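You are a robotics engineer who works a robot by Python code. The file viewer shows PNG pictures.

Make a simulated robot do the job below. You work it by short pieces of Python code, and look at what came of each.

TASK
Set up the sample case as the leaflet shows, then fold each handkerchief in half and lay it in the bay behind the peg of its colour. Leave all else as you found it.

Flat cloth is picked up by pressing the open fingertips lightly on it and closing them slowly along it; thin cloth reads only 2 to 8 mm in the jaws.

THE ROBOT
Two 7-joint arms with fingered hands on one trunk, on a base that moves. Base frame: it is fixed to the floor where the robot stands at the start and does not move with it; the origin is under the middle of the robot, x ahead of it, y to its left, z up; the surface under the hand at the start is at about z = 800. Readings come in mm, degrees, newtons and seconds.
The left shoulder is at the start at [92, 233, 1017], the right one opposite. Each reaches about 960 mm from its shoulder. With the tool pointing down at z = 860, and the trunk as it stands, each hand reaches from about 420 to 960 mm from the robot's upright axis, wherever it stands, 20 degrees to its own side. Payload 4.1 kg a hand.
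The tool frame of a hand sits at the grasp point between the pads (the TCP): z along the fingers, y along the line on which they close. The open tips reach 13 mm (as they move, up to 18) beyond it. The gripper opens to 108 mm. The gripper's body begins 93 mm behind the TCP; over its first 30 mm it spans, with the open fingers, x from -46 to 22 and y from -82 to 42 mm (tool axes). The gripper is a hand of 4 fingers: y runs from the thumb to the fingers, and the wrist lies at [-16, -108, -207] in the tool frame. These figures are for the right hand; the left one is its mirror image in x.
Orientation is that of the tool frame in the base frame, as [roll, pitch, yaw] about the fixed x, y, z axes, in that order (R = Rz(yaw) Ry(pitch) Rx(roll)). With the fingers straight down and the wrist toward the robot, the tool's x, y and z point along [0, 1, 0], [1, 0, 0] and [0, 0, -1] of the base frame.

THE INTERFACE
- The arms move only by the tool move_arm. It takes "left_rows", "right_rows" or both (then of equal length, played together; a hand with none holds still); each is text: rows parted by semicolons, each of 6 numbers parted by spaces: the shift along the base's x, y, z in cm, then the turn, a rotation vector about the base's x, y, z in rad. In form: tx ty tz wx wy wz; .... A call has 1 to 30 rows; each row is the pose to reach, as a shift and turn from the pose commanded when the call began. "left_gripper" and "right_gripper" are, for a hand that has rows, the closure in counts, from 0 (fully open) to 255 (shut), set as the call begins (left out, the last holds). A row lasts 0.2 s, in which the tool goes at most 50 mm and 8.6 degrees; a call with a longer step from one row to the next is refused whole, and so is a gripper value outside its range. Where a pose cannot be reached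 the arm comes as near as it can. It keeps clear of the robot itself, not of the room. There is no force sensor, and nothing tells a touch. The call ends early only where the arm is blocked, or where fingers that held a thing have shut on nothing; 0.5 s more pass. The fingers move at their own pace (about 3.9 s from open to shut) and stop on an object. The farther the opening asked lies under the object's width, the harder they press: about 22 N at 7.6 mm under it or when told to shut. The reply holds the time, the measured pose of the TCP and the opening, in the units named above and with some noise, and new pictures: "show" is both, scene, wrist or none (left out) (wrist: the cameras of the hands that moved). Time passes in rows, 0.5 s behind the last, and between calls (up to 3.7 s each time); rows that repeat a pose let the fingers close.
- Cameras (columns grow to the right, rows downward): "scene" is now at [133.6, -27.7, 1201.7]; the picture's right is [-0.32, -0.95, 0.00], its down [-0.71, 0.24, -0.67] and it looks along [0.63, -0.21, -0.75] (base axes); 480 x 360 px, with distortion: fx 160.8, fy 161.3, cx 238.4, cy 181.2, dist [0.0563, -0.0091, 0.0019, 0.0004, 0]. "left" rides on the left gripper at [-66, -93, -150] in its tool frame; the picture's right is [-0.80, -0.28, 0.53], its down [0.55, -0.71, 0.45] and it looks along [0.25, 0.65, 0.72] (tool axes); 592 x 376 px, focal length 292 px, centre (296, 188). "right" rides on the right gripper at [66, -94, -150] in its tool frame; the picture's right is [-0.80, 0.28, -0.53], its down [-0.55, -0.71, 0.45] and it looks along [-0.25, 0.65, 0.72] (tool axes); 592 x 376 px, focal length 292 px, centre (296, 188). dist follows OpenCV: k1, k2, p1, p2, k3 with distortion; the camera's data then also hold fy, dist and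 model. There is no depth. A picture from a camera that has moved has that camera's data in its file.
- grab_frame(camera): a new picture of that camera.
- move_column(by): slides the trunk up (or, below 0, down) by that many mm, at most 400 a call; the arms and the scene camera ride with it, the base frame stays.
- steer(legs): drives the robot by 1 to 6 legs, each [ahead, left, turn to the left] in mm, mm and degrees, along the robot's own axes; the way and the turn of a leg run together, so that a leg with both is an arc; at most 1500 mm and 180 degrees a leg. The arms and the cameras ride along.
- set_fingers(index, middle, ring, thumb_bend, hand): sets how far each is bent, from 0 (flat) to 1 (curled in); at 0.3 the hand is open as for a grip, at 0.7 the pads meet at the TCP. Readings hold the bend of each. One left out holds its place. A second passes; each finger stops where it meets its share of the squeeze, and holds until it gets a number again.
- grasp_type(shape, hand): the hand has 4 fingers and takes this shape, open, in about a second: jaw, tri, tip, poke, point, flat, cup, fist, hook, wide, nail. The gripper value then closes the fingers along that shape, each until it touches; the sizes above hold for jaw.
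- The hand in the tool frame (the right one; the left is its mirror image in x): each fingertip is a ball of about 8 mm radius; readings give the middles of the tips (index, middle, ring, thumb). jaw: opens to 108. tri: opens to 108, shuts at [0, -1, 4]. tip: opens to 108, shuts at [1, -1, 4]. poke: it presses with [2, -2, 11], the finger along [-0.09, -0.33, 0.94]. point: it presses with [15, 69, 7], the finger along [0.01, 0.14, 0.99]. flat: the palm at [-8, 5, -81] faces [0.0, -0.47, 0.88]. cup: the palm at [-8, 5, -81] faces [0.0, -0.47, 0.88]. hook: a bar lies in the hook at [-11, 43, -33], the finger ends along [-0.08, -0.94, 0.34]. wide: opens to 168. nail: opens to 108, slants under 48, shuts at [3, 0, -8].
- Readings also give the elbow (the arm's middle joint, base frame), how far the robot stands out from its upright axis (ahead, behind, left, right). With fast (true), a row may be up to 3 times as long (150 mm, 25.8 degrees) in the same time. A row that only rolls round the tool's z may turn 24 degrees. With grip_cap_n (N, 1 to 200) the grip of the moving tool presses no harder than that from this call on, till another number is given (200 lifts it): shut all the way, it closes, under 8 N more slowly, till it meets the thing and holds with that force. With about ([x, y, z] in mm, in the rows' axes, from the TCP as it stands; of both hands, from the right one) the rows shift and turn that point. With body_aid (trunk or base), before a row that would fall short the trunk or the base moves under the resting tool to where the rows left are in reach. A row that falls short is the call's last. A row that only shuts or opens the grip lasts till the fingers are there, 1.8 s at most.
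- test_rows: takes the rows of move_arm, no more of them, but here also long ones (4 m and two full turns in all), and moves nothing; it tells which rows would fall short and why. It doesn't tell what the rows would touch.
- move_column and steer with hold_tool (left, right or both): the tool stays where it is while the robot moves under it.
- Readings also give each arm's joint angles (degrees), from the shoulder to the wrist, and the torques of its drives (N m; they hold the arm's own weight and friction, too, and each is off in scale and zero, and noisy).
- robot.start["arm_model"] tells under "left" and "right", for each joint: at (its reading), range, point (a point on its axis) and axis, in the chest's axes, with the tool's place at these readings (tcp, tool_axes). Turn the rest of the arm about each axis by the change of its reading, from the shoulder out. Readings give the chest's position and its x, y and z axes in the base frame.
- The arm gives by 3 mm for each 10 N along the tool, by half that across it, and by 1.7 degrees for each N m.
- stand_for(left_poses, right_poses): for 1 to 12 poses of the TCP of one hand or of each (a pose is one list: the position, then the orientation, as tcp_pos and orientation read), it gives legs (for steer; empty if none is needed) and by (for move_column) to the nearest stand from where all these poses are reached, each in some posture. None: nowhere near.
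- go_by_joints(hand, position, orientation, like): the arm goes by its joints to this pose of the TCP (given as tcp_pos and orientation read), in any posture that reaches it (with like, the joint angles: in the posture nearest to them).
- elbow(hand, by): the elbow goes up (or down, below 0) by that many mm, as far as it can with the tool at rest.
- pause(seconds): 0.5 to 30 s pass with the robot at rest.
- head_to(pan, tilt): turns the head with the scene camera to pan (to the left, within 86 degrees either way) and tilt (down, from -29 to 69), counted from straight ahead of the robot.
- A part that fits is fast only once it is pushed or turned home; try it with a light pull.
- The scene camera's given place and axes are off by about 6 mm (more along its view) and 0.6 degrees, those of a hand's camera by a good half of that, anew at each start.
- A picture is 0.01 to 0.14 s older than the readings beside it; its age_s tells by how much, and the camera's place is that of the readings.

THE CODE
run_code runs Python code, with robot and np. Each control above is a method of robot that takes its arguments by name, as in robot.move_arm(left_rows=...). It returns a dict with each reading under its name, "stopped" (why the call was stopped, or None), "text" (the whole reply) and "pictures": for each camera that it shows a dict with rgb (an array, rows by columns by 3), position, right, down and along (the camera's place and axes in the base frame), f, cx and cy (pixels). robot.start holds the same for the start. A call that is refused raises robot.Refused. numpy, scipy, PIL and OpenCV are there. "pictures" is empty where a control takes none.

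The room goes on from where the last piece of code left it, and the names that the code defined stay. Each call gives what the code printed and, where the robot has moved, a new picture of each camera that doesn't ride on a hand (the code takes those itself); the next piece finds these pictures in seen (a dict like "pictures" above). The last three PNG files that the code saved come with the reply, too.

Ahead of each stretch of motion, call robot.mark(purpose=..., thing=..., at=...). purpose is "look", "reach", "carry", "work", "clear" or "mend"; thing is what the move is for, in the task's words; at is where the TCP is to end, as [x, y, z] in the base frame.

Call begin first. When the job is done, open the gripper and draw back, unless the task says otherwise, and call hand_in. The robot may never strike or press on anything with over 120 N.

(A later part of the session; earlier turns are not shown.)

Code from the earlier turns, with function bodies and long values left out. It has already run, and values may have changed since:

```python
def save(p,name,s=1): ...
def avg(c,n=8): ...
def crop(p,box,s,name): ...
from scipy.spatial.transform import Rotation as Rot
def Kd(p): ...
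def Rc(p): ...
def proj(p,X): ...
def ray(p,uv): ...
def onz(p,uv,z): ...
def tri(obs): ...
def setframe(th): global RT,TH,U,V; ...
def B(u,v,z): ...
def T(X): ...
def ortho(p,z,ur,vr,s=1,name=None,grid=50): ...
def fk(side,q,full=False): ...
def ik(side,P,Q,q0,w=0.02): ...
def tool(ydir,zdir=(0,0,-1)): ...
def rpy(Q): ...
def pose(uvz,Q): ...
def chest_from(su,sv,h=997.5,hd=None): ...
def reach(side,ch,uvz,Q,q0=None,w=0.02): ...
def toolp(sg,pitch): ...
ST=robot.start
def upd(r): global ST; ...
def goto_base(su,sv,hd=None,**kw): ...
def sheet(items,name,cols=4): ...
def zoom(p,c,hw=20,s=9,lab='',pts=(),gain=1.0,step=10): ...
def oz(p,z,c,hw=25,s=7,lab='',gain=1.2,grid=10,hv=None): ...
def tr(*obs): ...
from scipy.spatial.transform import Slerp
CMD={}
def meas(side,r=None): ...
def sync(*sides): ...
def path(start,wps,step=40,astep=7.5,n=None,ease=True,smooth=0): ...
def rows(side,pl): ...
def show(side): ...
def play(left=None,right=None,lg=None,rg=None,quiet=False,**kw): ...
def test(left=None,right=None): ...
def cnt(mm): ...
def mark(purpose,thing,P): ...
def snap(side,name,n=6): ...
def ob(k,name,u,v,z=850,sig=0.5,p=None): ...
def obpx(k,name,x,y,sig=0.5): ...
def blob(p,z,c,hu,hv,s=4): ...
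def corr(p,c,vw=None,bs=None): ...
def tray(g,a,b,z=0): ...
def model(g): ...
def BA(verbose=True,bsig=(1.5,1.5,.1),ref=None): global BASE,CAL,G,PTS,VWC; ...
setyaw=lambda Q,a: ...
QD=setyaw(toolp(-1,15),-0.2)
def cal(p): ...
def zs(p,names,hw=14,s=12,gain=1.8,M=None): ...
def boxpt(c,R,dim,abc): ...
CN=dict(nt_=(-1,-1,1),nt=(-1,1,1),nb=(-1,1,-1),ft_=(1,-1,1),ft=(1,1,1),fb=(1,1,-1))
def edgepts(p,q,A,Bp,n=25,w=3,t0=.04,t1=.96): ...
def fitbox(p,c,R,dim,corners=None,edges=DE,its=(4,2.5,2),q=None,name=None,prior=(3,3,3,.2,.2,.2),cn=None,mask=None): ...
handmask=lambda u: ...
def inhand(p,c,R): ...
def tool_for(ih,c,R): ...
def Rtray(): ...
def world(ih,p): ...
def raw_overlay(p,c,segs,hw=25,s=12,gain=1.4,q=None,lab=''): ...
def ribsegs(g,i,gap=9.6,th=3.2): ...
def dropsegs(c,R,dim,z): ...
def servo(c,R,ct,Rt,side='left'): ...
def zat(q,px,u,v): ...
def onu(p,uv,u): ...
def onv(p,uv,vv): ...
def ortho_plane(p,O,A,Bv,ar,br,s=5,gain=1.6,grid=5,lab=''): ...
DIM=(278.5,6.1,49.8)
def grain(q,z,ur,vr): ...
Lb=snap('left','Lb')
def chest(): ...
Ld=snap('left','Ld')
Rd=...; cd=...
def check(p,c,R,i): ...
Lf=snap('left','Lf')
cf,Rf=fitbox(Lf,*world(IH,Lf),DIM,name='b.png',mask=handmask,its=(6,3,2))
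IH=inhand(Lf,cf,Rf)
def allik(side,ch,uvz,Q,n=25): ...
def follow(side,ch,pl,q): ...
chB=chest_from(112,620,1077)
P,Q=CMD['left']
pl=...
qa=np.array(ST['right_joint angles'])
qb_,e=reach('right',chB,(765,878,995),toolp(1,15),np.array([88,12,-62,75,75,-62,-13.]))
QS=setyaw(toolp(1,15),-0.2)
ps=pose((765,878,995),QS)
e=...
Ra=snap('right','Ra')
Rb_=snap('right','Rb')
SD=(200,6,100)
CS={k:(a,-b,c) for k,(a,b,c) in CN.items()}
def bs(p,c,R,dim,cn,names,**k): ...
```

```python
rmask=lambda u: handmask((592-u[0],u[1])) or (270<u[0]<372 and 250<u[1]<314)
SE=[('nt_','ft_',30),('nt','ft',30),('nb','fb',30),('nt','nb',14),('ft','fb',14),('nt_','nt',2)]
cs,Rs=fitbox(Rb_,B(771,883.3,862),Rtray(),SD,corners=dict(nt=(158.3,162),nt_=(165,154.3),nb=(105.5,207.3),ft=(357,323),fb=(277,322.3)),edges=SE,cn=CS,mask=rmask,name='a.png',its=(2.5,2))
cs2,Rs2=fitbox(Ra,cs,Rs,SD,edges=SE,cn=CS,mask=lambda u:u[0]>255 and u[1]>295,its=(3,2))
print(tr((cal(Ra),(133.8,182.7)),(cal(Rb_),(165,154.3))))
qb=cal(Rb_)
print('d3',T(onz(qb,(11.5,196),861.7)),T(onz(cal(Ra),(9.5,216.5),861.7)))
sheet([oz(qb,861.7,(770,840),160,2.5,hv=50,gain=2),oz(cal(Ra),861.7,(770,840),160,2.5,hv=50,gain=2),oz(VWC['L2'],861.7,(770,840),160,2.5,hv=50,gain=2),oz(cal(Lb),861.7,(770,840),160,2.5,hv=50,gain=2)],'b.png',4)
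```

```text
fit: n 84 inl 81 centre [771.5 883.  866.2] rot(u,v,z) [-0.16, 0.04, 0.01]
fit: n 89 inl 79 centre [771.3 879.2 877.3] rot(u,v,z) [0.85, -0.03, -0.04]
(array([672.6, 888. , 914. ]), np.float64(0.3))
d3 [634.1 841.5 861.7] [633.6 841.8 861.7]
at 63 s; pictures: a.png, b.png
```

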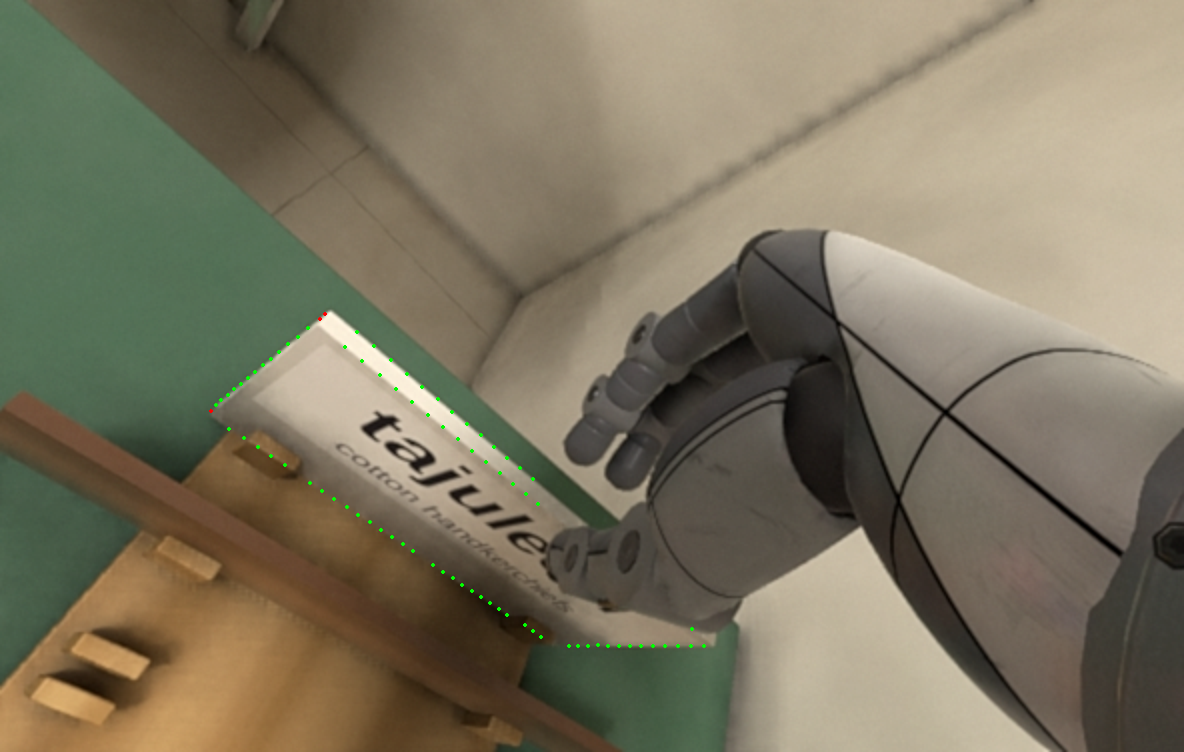

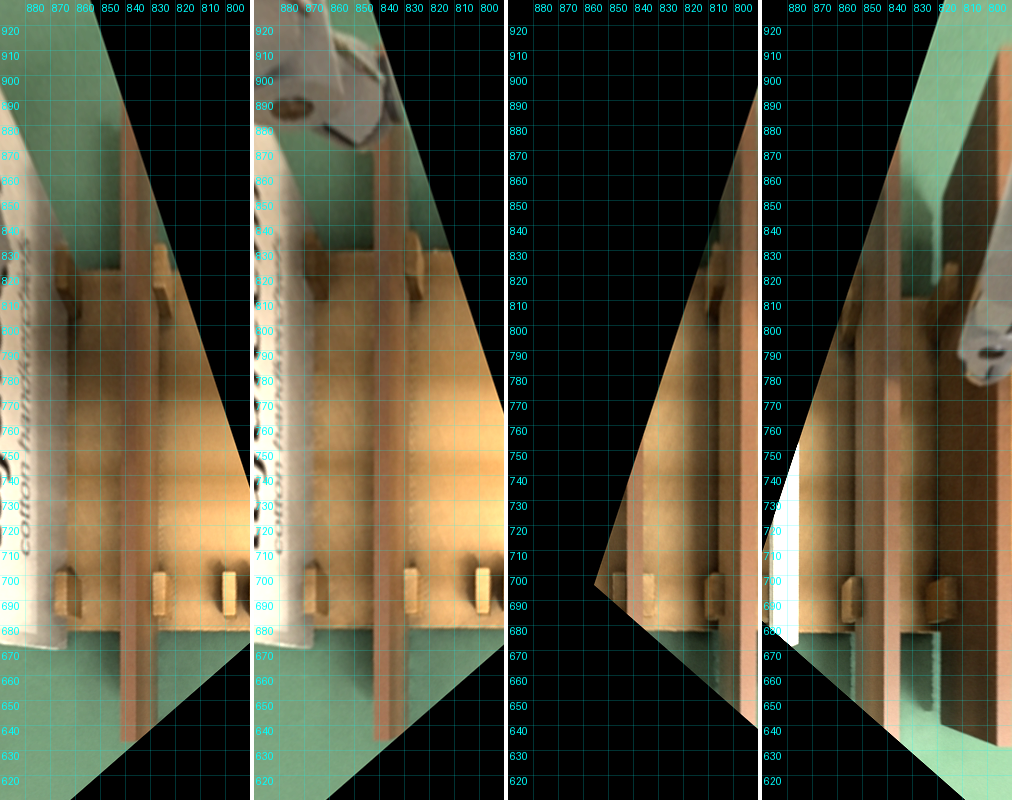

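```python
play(right=path(CMD['right'],[(B(771,883.8,893),QS)],step=18))
Rc_=snap('right','Rc')
play(right=[CMD['right']],rg=255)
if ST['right_opening']>5: play(right=[CMD['right']])
print(ST['right_fingertips'])
mark('carry','sign of the sample case',B(640,420,1060))
P,Q=CMD['right']
play(right=path(CMD['right'],[(P+[0,0,45],Q)],step=18))
Rd_=snap('right','Rd'); save(Rd_,'b.png',2);save(Rc_,'a.png',2)
```

```text
right uvz [771.  883.8 892.7] err [-0.  -0.  -0.3] rot [-0.2 -0.1 -0.1] open 21.7 q [83.7, 8.0, -61.3, 74.1, 71.7, -60.5, -14.6]
["right joints allow a turn about the tool's z of: [110.0, -40.0]"]
right uvz [771.  883.6 892.9] err [-0.  -0.2 -0.1] rot [-0.3 -0.2  0. ] open 0.6 q [83.8, 8.0, -61.3, 74.2, 71.8, -60.5, -14.7]
["right joints allow a turn about the tool's z of: [110.0, -40.0]"]
[[8.9, 7.8, 3.5], [-10.3, 7.8, 3.8], [-27.0, 8.0, 0.7], [1.1, -8.5, 2.9]]
right uvz [770.9 883.8 937.5] err [-0.1 -0.  -0.5] rot [0.1 0.1 0. ] open 0.0 q [87.7, 9.2, -59.5, 74.1, 75.5, -62.5, -14.5]
["right joints allow a turn about the tool's z of: [110.0, -30.0]"]
at 67 s; pictures: scene, b.png, a.png
```

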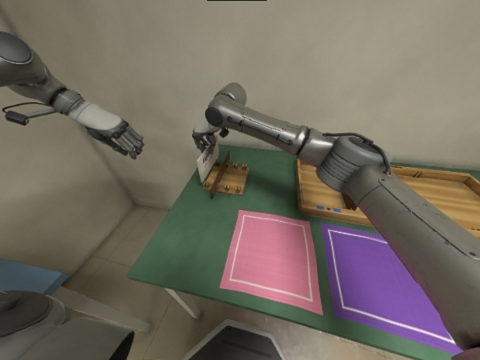

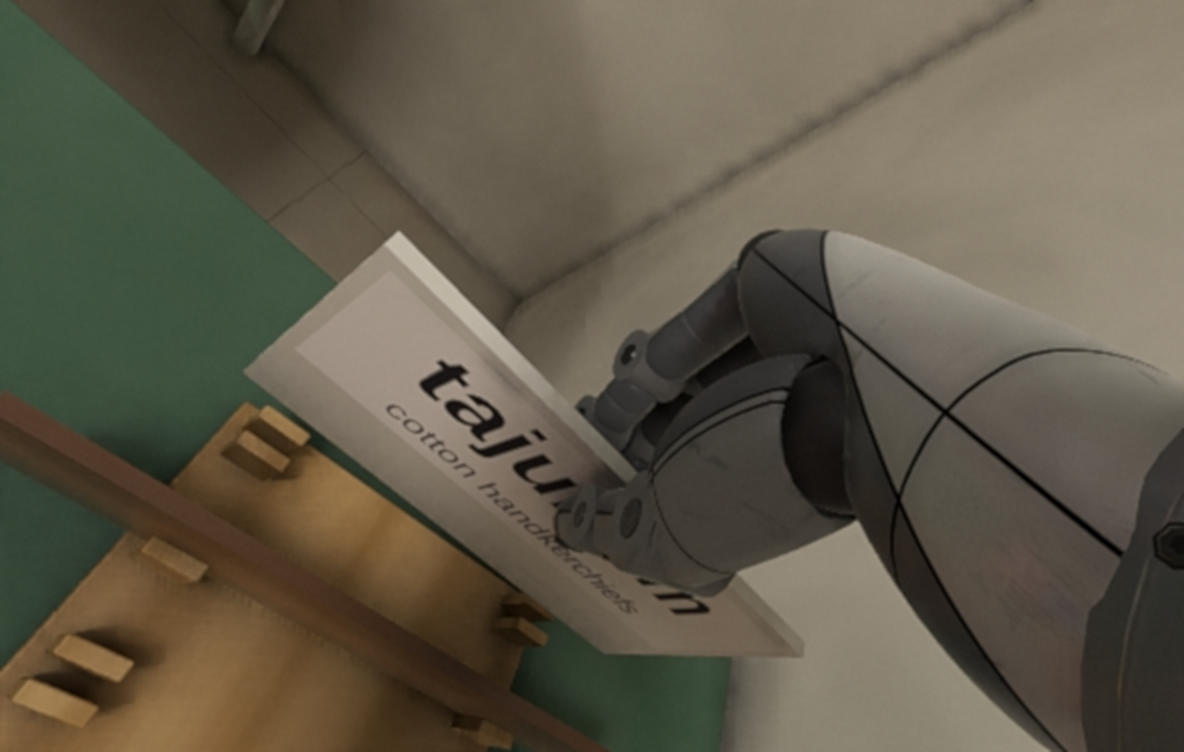

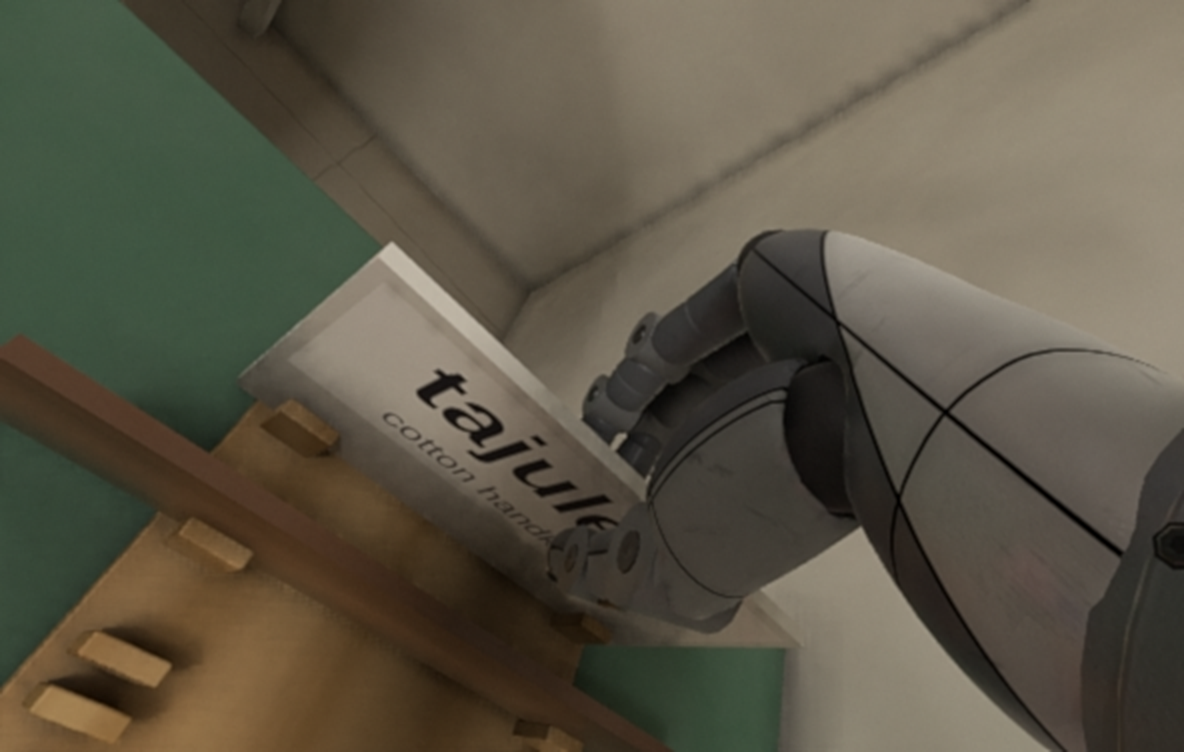

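```python
P,Q=CMD['right']
QW=setyaw(QS,-45)
pr=path(CMD['right'],[(P+B(-5,-10,50),Q),(B(690,640,1005),setyaw(QS,-15)),(B(590,290,1000),QW)],step=40,smooth=.9)
pl=[CMD['left']]*7+path(CMD['left'],[(B(755,860,935),QD),(B(770,837,905),QD),(B(770,837,885),QD)],step=32,smooth=.6)
n=max(len(pl),len(pr)); pl+=[pl[-1]]*(n-len(pl)); pr+=[pr[-1]]*(n-len(pr))
print(n,[int(np.linalg.norm(a[0]-b[0])) for a,b in zip(pl,pr)]); test(left=pl,right=pr)
print(follow('right',chest(),pr,np.array(ST['right_joint angles'])))
```

```text
19 [258, 266, 286, 312, 341, 371, 402, 419, 426, 435, 445, 458, 472, 487, 504, 522, 547, 572, 587]
every row is in reach
left fingertips at the last pose, as now bent (base frame): [[1007.0, 494.0, 877.0], [1023.0, 487.0, 883.0], [1039.0, 481.0, 892.0], [1028.0, 524.0, 881.0]]
right fingertips at the last pose, as now bent (base frame): [[658.0, 70.0, 994.0], [666.0, 54.0, 998.0], [672.0, 37.0, 1007.0], [646.0, 56.0, 997.0]]
(array([ 17.7,  90. ,   6.3, 142. ,  87.3, -70.2,  10.9]), np.float64(0.01611131688026588))
at 67 s; pictures: scene
```

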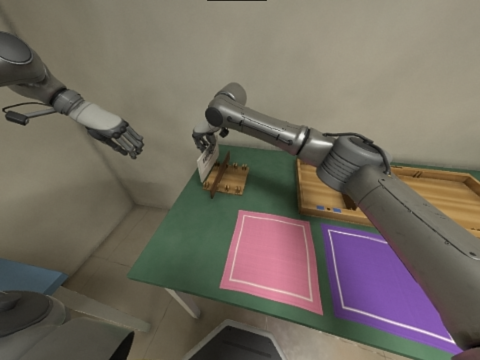

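```python
pr=path(CMD['right'],[(P+B(-5,-10,50),Q),(B(700,640,1010),setyaw(QS,-15)),(B(625,360,1020),QW)],step=38,smooth=.9)
mark('reach','third divider',B(770,838,845))
play(left=pl,right=pr)
Li=snap('left','Li'); Re_=snap('right','Re')
ci,Ri=fitbox(Li,B(771.5,838.3,837),Rtray(),DIM,mask=handmask,name='a.png',its=(6,3,2)); save(Re_,'b.png',2)
```

```text
left uvz [770.3 839.  883.8] err [ 0.3  2.  -1.2] rot [0.1 0.1 0. ] open 17.7 q [56.0, 60.2, -40.7, 105.8, 95.8, -68.0, -44.1]
right uvz [ 625.5  360.5 1019.7] err [ 0.5  0.5 -0.3] rot [-0.1  0.1  0.1] open 0.9 q [56.6, 87.3, -31.9, 141.8, 82.1, -70.6, 23.6]
["left joints allow a turn about the tool's z of: [150.0, -130.0]", "right joints allow a turn about the tool's z of: [10.0, -210.0]"]
fit: n 86 inl 83 centre [771.2 838.4 837. ] rot(u,v,z) [-0.68, 0.11, -0.14]
at 72 s; pictures: scene, a.png, b.png
```

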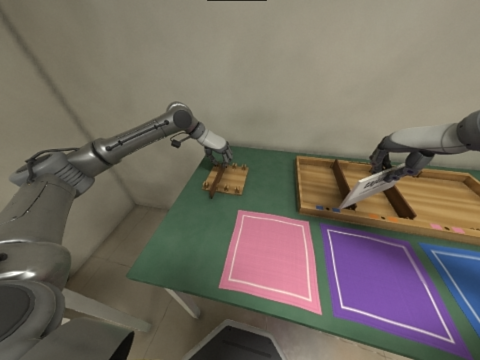

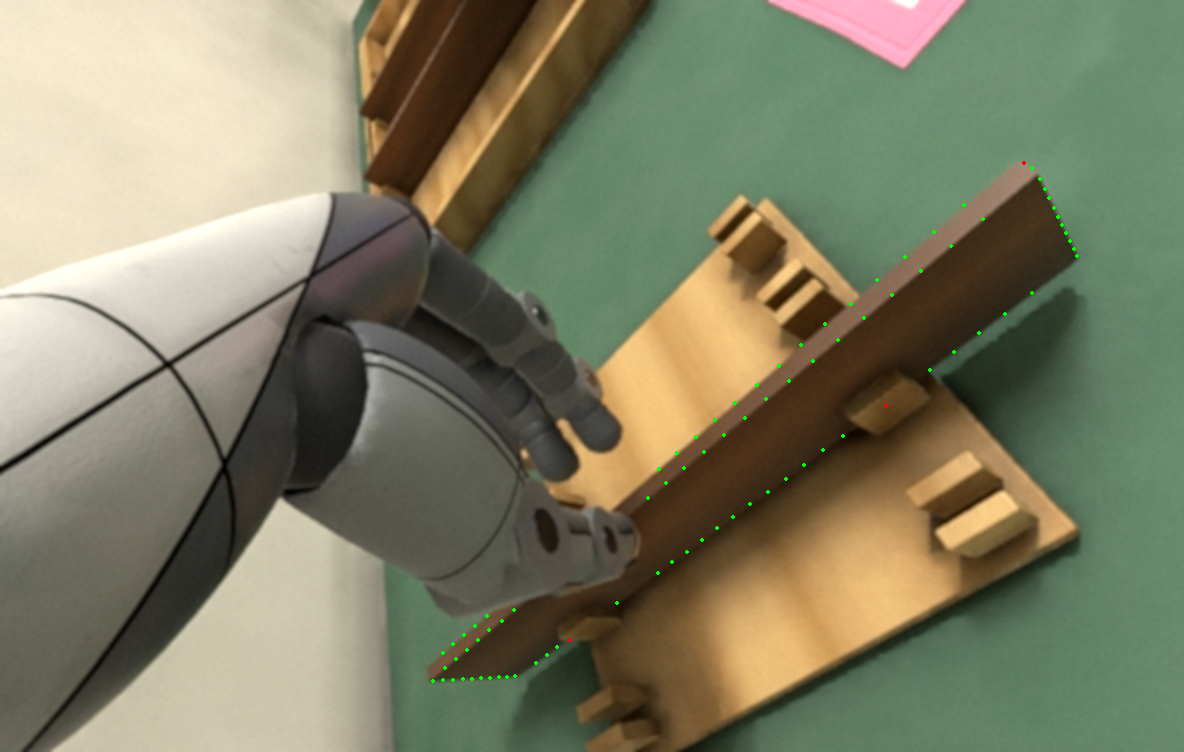

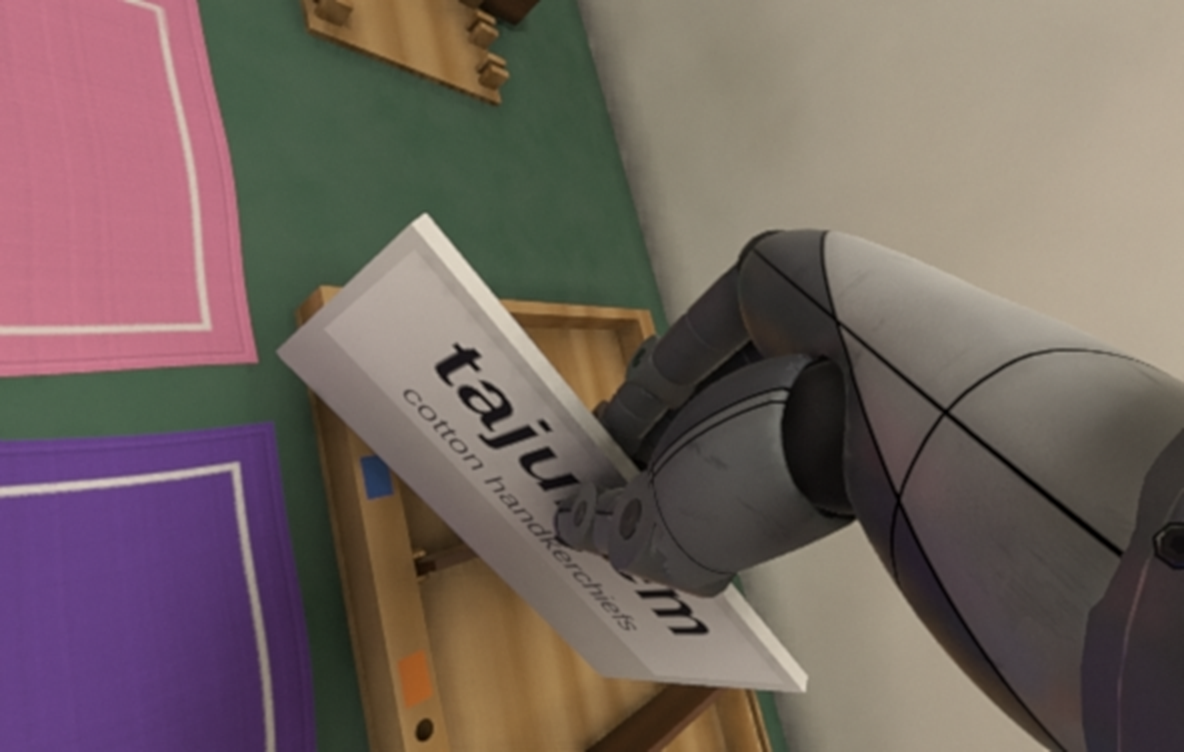

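```python
play(left=path(CMD['left'],[(B(768.8,836.6,846),QD)],step=18))
play(left=[CMD['left']],lg=255)
if ST['left_opening']>5: play(left=[CMD['left']])
mark('carry','third divider',B(797,19,845))
P,Q=CMD['left']
play(left=path(CMD['left'],[(P+[0,0,35],Q),(P+B(8,-30,88),Q)],step=22,smooth=.5))
print(T(ST['right_elbow']),ST['stands out'])
goto_base(112,220); sync()
Lj=snap('left','Lj'); save(Lj,'a.png',2); print(T(CMD['left'][0]),T(CMD['right'][0]))
```

```text
left uvz [769.  838.  845.2] err [ 0.2  1.4 -0.8] rot [0.  0.1 0. ] open 17.7 q [52.8, 58.9, -42.0, 105.7, 93.0, -65.4, -45.6]
["left joints allow a turn about the tool's z of: [160.0, -130.0]"]
left uvz [768.8 838.8 845.2] err [-0.   2.2 -0.8] rot [ 0.1  0.1 -0.2] open 0.3 q [52.8, 59.0, -42.0, 105.7, 93.1, -65.5, -45.8]
["left joints allow a turn about the tool's z of: [160.0, -130.0]"]
left uvz [776.7 808.4 932.9] err [-0.1  1.8 -1.1] rot [0.1 0.1 0. ] open 0.0 q [62.4, 58.1, -41.0, 104.9, 96.6, -71.0, -39.4]
["left joints allow a turn about the tool's z of: [150.0, -180.0]"]
[ 330.4   37.9 1136. ] [700.0, 290.0, 580.0, 660.0]
base [117.1 226. ] -20.2
[783.1 419.1 933.4] [ 640.6  -32.4 1019.9]
at 80 s; pictures: scene, a.png
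```

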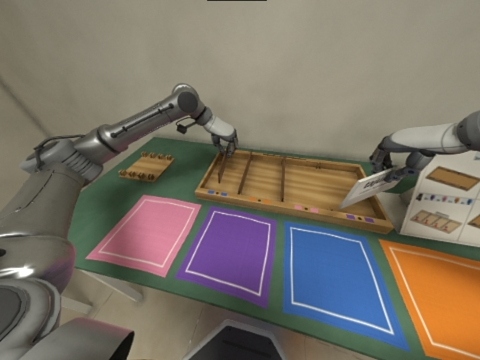

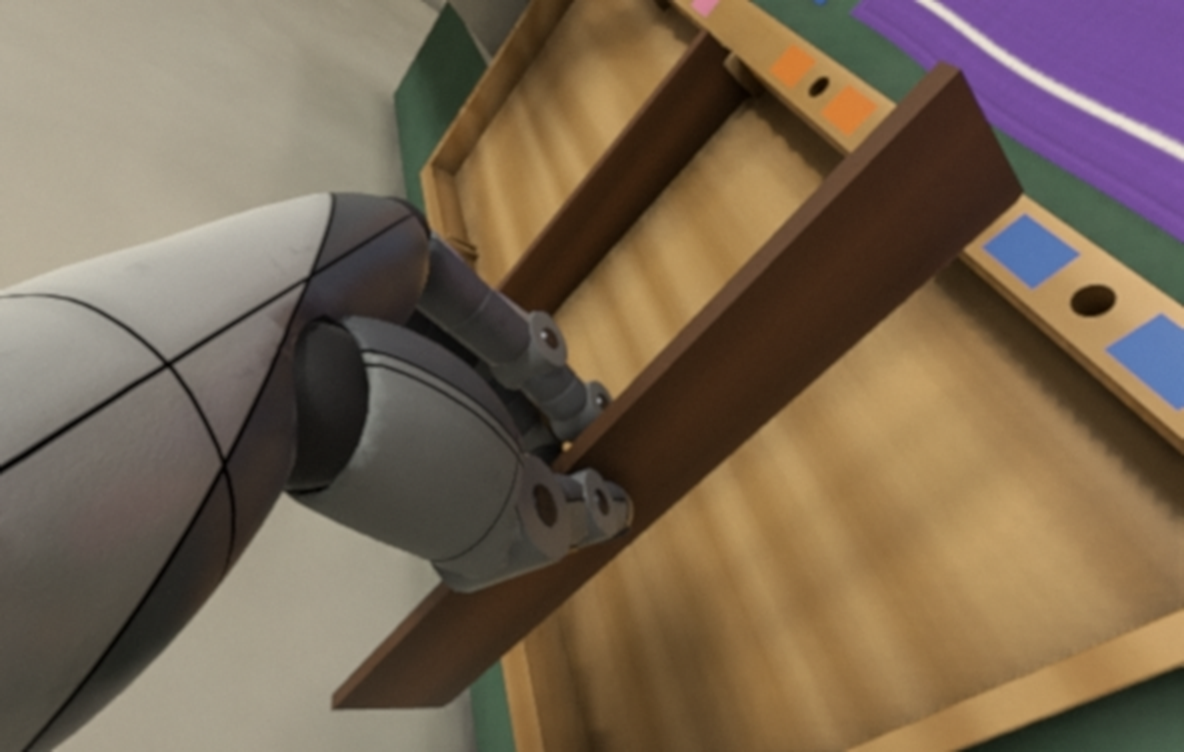

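```python
cj,Rj=fitbox(Lj,*world(IH,Lj),DIM,corners=dict(nt_=(470,31),nt=(480,35),nb=(511.5,96),ft_=(166,347),ft=(166,354.5),fb=(222,353)),mask=handmask)
qj=cal(Lj)
for n in('hb','ho'): print(n,blob(qj,G['zr'],T(PTS[n])[:2],9,10),T(PTS[n]))
IH=inhand(Lj,cj,Rj)
tgt=tool_for(IH,tray(G,0,-G['pit'],DIM[2]/2+7),Rtray()); tgt=(tgt[0]+B(0.3,-1.0,0),tgt[1])
pl=path(CMD['left'],[(tgt[0]+B(0,130,35),tgt[1]),(tgt[0]+B(0,15,22),tgt[1]),tgt],step=40,smooth=.8)
print(len(pl)); test(left=pl)
play(left=pl)
Lk=snap('left','Lk')
ck,Rk=fitbox(Lk,*world(IH,Lk),DIM,name='b.png',mask=handmask,its=(6,3,2))
check(Lk,ck,Rk,3)
```

```text
fit: n 82 inl 81 centre [785.  419.7 925.2] rot(u,v,z) [1.83, -1.38, 4.54]
hb [647.7 422.6] [648.3 422.3 842.2]
ho [647.  261.3] [647.7 261.2 842.2]
12
every row is in reach
left fingertips at the last pose, as now bent (base frame): [[739.0, -272.0, 875.0], [757.0, -280.0, 881.0], [772.0, -287.0, 888.0], [754.0, -261.0, 879.0]]
left uvz [797.7  17.3 882.7] err [ 0.2 -0.7  0.4] rot [-0.1  0.   0.2] open 0.0 q [80.0, 11.0, -57.3, 74.2, 77.3, -61.3, -25.7]
["left joints allow a turn about the tool's z of: [40.0, -80.0]"]
fit: n 40 inl 19 centre [801.7  18.2 875.5] rot(u,v,z) [2.78, 0.96, -3.09]
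slot [667.1  19.7 842.2] [938.4  18.7 842.2] ends [662.3  26.9 853. ] [940.3  11.9 848.3]
at 82 s; pictures: scene, b.png, a.png
```

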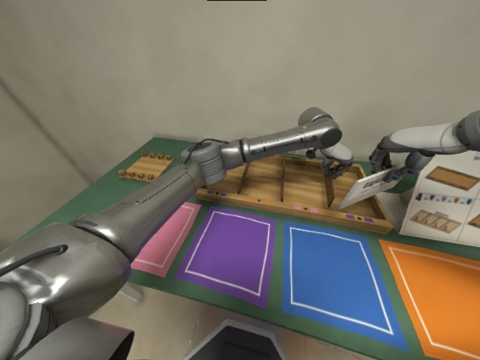

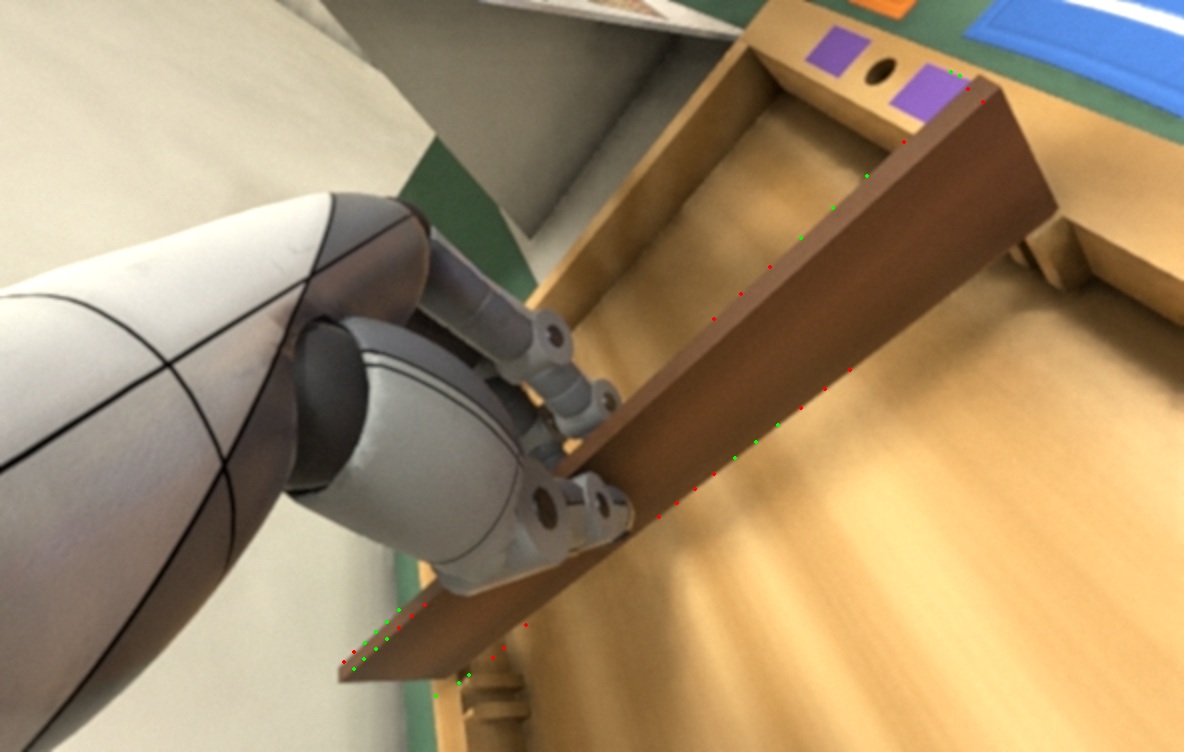

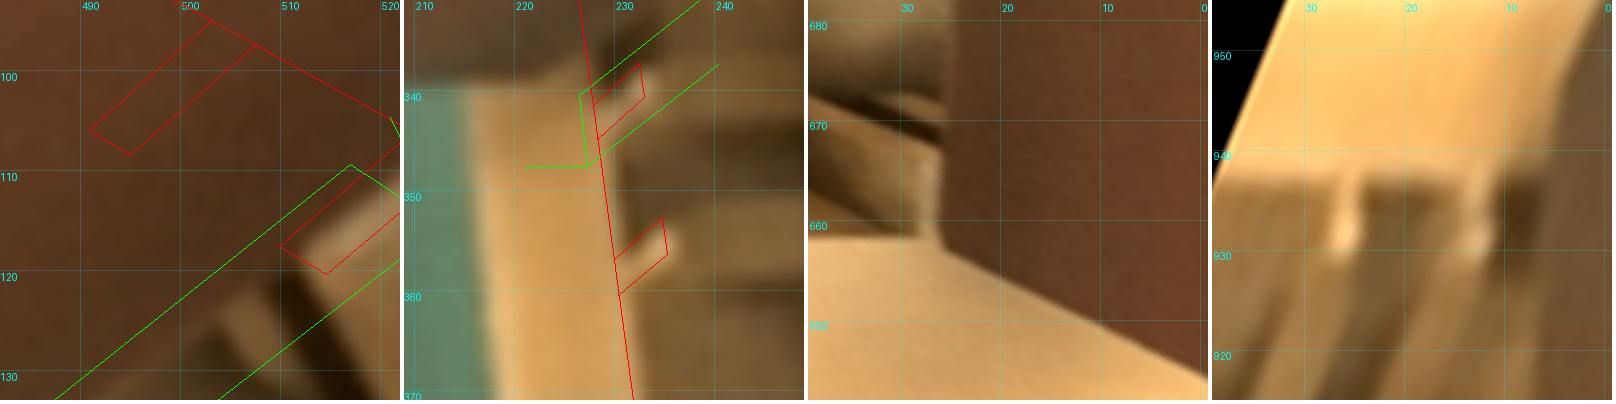

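```python
Lk=snap('left','Lk')
ck,Rk=fitbox(Lk,*world(IH,Lk),DIM,name='b.png',mask=handmask,corners=dict(nt_=(490,36),nt=(501,42.5),nb=(529,103),ft_=(169,333),ft=(169,341),fb=(223,339)))
print(ST['left_fingertips'],T(boxpt(ck,Rk,DIM,(-1,0,-1))),T(boxpt(ck,Rk,DIM,(1,0,-1))))
IH=inhand(Lk,ck,Rk)
ct=B(797.8,20.0,G['zr']+DIM[2]/2+4)
t1=servo(ck,Rk,ct+[0,0,3],setyaw(Rtray(),-3)); t3=servo(ck,Rk,ct,Rtray())
play(left=[t1,t3])
Ll=snap('left','Ll')
cl,Rl=fitbox(Ll,*world(IH,Ll),DIM,name='b.png',mask=handmask,its=(6,3,2))
check(Ll,cl,Rl,3); print(ST['left_fingertips'])
```

```text
fit: n 79 inl 78 centre [799.8  18.3 874.6] rot(u,v,z) [-2.16, 1.32, -5.05]
[[-11.6, 6.3, 4.3], [10.8, 7.5, 3.2], [27.1, 6.4, 0.0], [-1.3, -9.8, 2.8]] [660.4  29.6 852.9] [937.8   5.2 846.5]
left uvz [795.4  18.3 878.7] err [-0.  -0.9 -0. ] rot [-0.  0.  0.] open 0.0 q [80.0, 11.2, -59.8, 77.1, 70.9, -61.5, -17.1]
["left joints allow a turn about the tool's z of: [40.0, -70.0]"]
fit: n 19 inl 8 centre [798.5  19.9 871.7] rot(u,v,z) [0.62, 0.03, 0.99]
slot [667.1  19.7 842.2] [938.4  18.7 842.2] ends [659.3  17.8 846.9] [937.7  22.6 846.8]
[[-5.0, 8.6, 4.8], [8.8, 7.0, 3.7], [27.6, 4.6, 0.0], [-0.6, -9.1, 3.4]]
at 83 s; pictures: scene, b.png, a.png
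```

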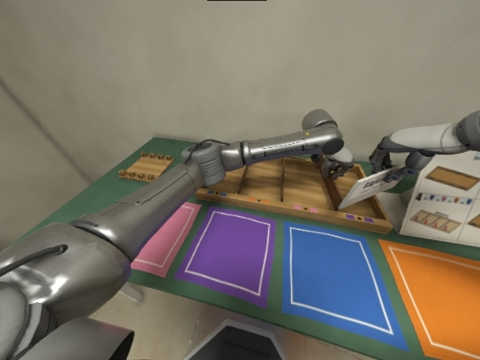

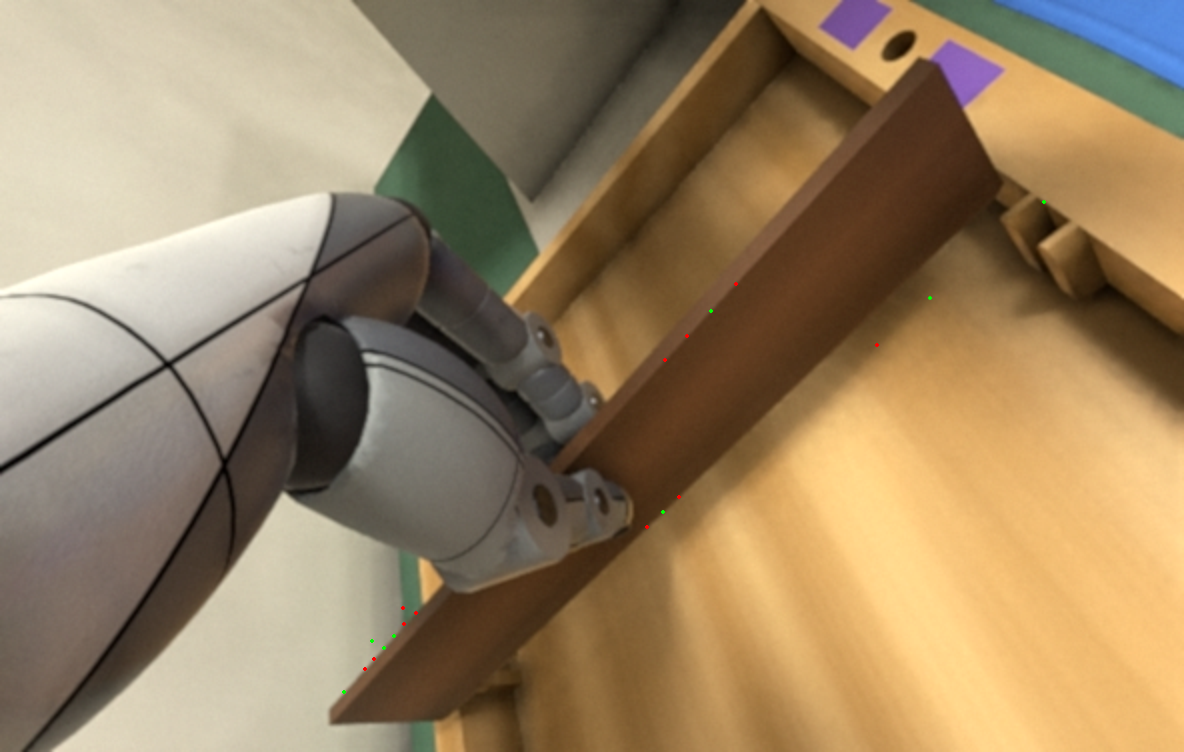

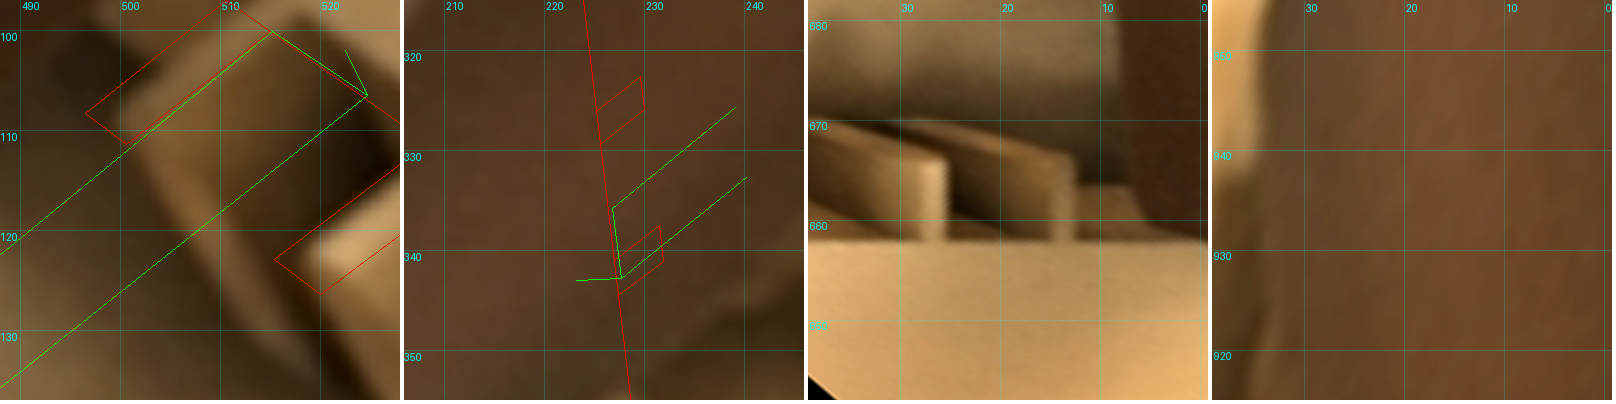

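```python
cl,Rl=fitbox(Ll,*world(IH,Ll),DIM,mask=handmask,corners=dict(nt_=(459,28),nt=(470,32),nb=(500.5,92),ft_=(165,355),ft=(165,362),fb=(218,360)))
print(T(boxpt(cl,Rl,DIM,(-1,0,-1))),T(boxpt(cl,Rl,DIM,(1,0,-1))))
IHs=[IH,inhand(Ll,cl,Rl),inhand(Lj,cj,Rj),inhand(Lf,cf,Rf),inhand(Ld,cd,Rd)]
P,Q=CMD['left']
play(left=[(P+[0,0,6],Q),(P+[0,0,9],setyaw(Q,-2)),(P+[0,0,9],setyaw(Q,-4))],lg=255,grip_cap_n=10)
import io,contextlib
def autofit(p,ihs,dim,name=None,**k):
    best=None
    cands=list(ihs)+[((a[0]+b[0])/2,Slerp([0,1],Rot.from_matrix([a[1],b[1]]))(t).as_matrix()) for a,b in[(ihs[0],ihs[1])] for t in(.25,.5,.75)] if len(ihs)>1 else list(ihs)
    for ih in cands:
        buf=io.StringIO()
        try:
            with contextlib.redirect_stdout(buf): c,R=fitbox(p,*world(ih,p),dim,its=(8,5,3,2),**k)
        except Exception as e: continue
        inl=int(buf.getvalue().split('inl')[1].split()[0])
        if best is None or inl>best[0]: best=(inl,c,R)
    return fitbox(p,best[1],best[2],dim,name=name,its=(3,2),**k)
Lm=snap('left','Lm'); cm,Rm=autofit(Lm,IHs,DIM,'b.png',mask=handmask); print(ST['left_fingertips'],ST['left_bend'])
```

```text
fit: n 80 inl 75 centre [797.8  18.6 870.7] rot(u,v,z) [1.97, -1.87, 6.9]
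[660.3   2.8 841.3] [936.7  36.3 850.3]
left uvz [796.   18.3 887.8] err [ 0.6 -1.   0.1] rot [ 0.1  0.1 -0.1] open 0.0 q [81.1, 11.1, -58.4, 75.4, 75.2, -62.5, -23.4]
["left joints allow a turn about the tool's z of: [40.0, -80.0]"]
fit: n 80 inl 79 centre [798.5  19.3 879.6] rot(u,v,z) [0.67, -0.97, -0.76]
[[-9.6, 6.7, 4.9], [10.0, 7.6, 4.9], [28.1, 7.0, 1.0], [-1.3, -10.0, 2.8]] [0.69, 0.7, 0.7, 0.69]
at 84 s; pictures: scene, b.png
```

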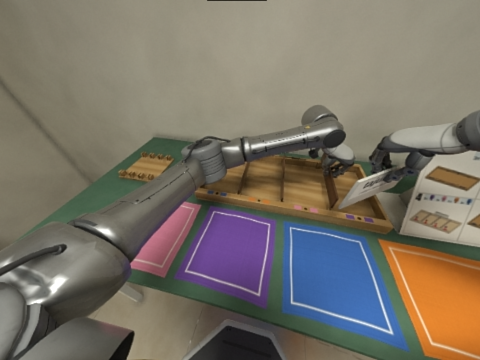

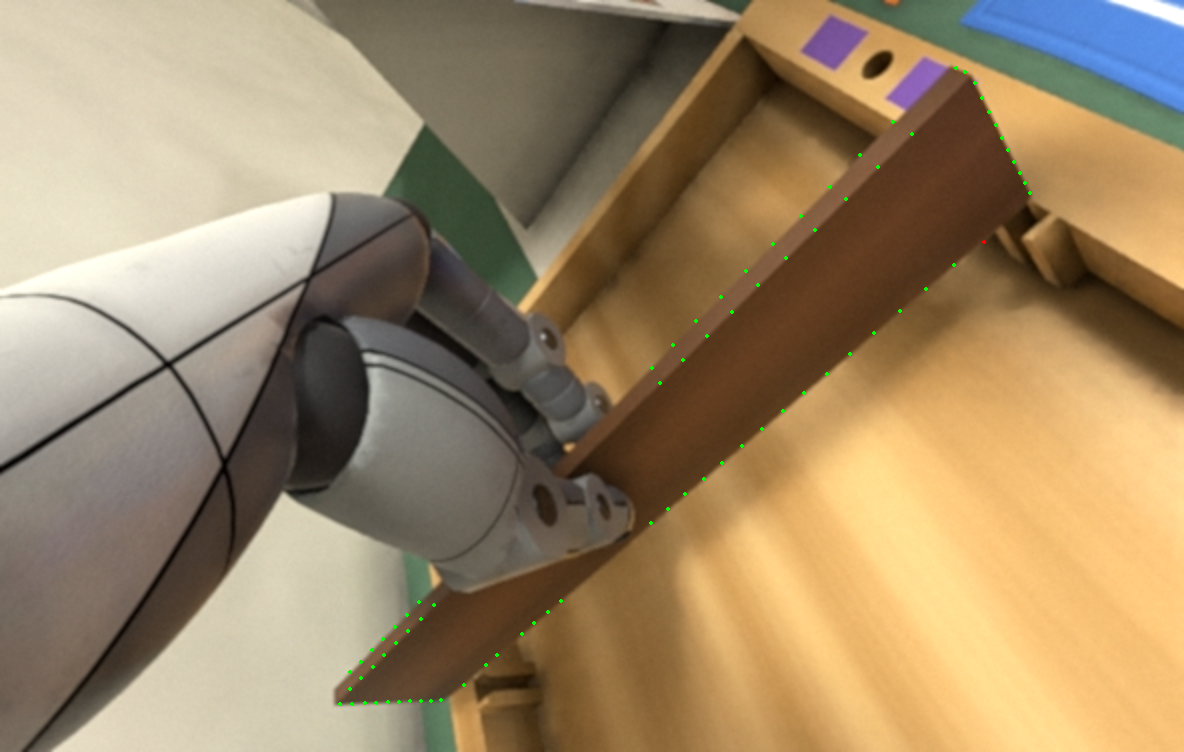

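```python
IH=inhand(Lm,cm,Rm)
ct=B(797.6,19.8,G['zr']+DIM[2]/2+4)
t1=servo(cm,Rm,ct+[0,0,4],Rtray()); t3=servo(cm,Rm,ct,Rtray())
play(left=[t1,t3])
Ln=snap('left','Ln'); cn_,Rn=autofit(Ln,[IH]+IHs,DIM,'b.png',mask=handmask); print(ST['left_fingertips'],ST['left_bend'])
check(Ln,cn_,Rn,3)
```

```text
left uvz [794.7  18.5 878.9] err [ 0.2 -1.3 -0.4] rot [ 0.1  0.1 -0.1] open 0.3 q [80.0, 11.0, -58.4, 75.4, 75.1, -61.9, -23.0]
["left joints allow a turn about the tool's z of: [40.0, -80.0]"]
fit: n 78 inl 75 centre [796.8  19.1 870.4] rot(u,v,z) [0.44, -0.14, -0.2]
[[-8.3, 7.2, 5.4], [9.2, 8.5, 3.9], [28.1, 7.0, 1.0], [-1.3, -10.0, 2.8]] [0.69, 0.7, 0.7, 0.69]
slot [667.1  19.7 842.2] [938.4  18.7 842.2] ends [657.6  19.8 845.2] [936.1  18.8 845.9]
at 85 s; pictures: scene, b.png, a.png
```

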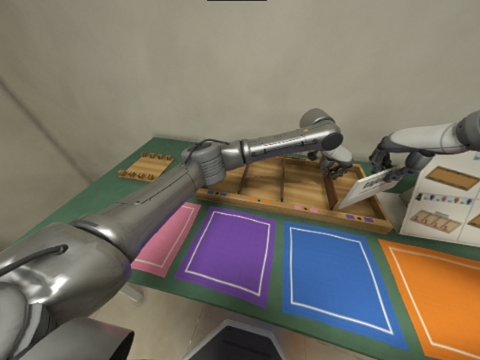

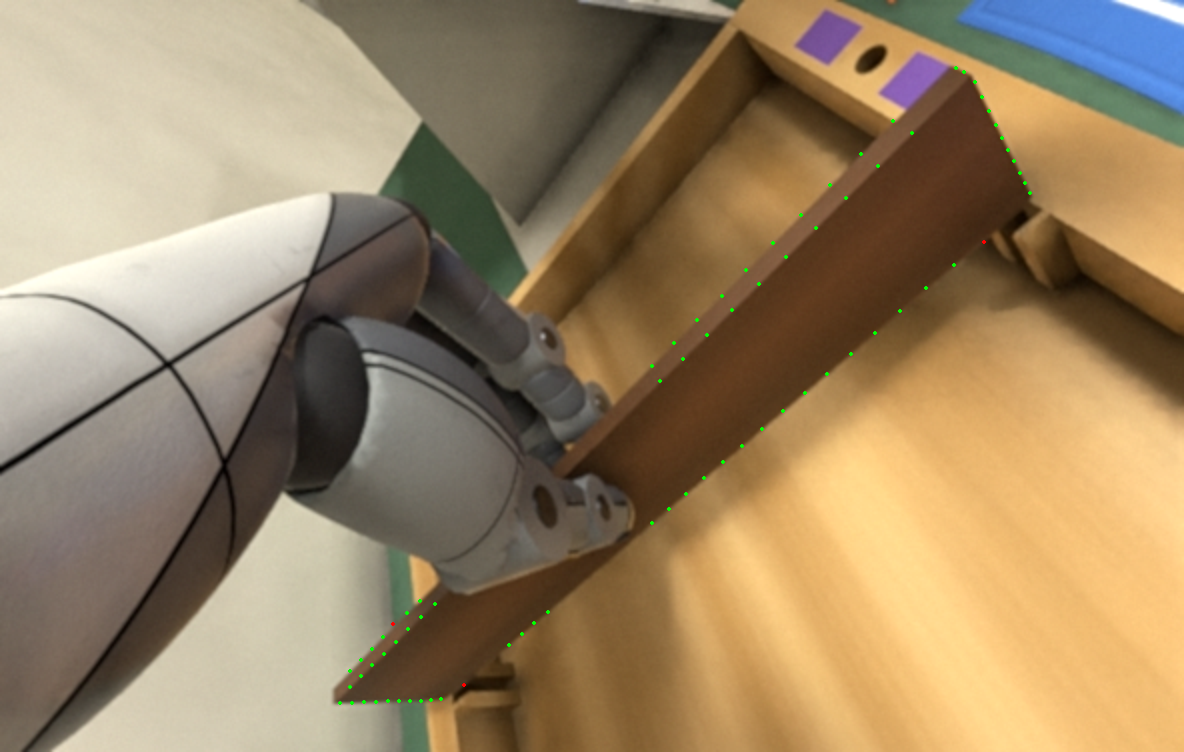

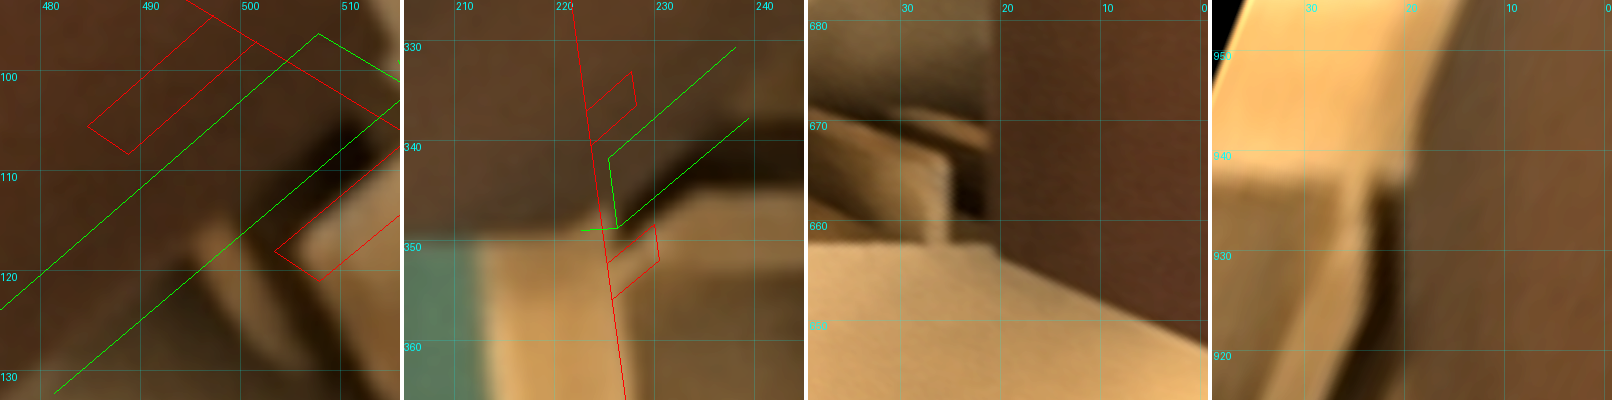

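```python
IH=inhand(Ln,cn_,Rn)
P,Q=CMD['left']; P=P+B(0.3,0,0)
mark('work','third divider',P+[0,0,-35])
play(left=[(P+[0,0,-z],Q) for z in(2,5,9,14)])
Lo=snap('left','Lo'); print('expected',T(world(IH,Lo)[0]))
cg,Rg=fitbox(Lo,*world(IH,Lo),DIM,name='b.png',mask=handmask,its=(6,3,2))
ok=abs(T(cg)[2]-T(world(IH,Lo)[0])[2])<1.5 and abs(Rot.from_matrix(RT.T@Rg).as_euler('xyz',degrees=True)[1])<0.9 and meas('left')[0][2]-CMD['left'][0][2]<1.2
print(ok)
if ok:
    play(left=[(P+[0,0,-z],Q) for z in(21,29,34,37)])
    Lp=snap('left','Lp'); print('expected',T(world(IH,Lp)[0]))
    ch_,Rh=fitbox(Lp,*world(IH,Lp),DIM,name='b.png',mask=handmask,its=(6,3,2))
Rf_=snap('right','Rf'); save(Rf_,'a.png',2)
```

```text
left uvz [796.   19.5 865.3] err [ 1.1 -0.3  0. ] rot [ 0.   0.1 -0. ] open 0.9 q [78.9, 10.8, -58.9, 75.1, 74.4, -61.0, -23.4]
["left joints allow a turn about the tool's z of: [40.0, -80.0]"]
expected [798.   20.1 856.8]
fit: n 58 inl 37 centre [792.2  14.  847.5] rot(u,v,z) [-1.81, -2.35, 3.19]
False
at 87 s; pictures: scene, b.png, a.png
```

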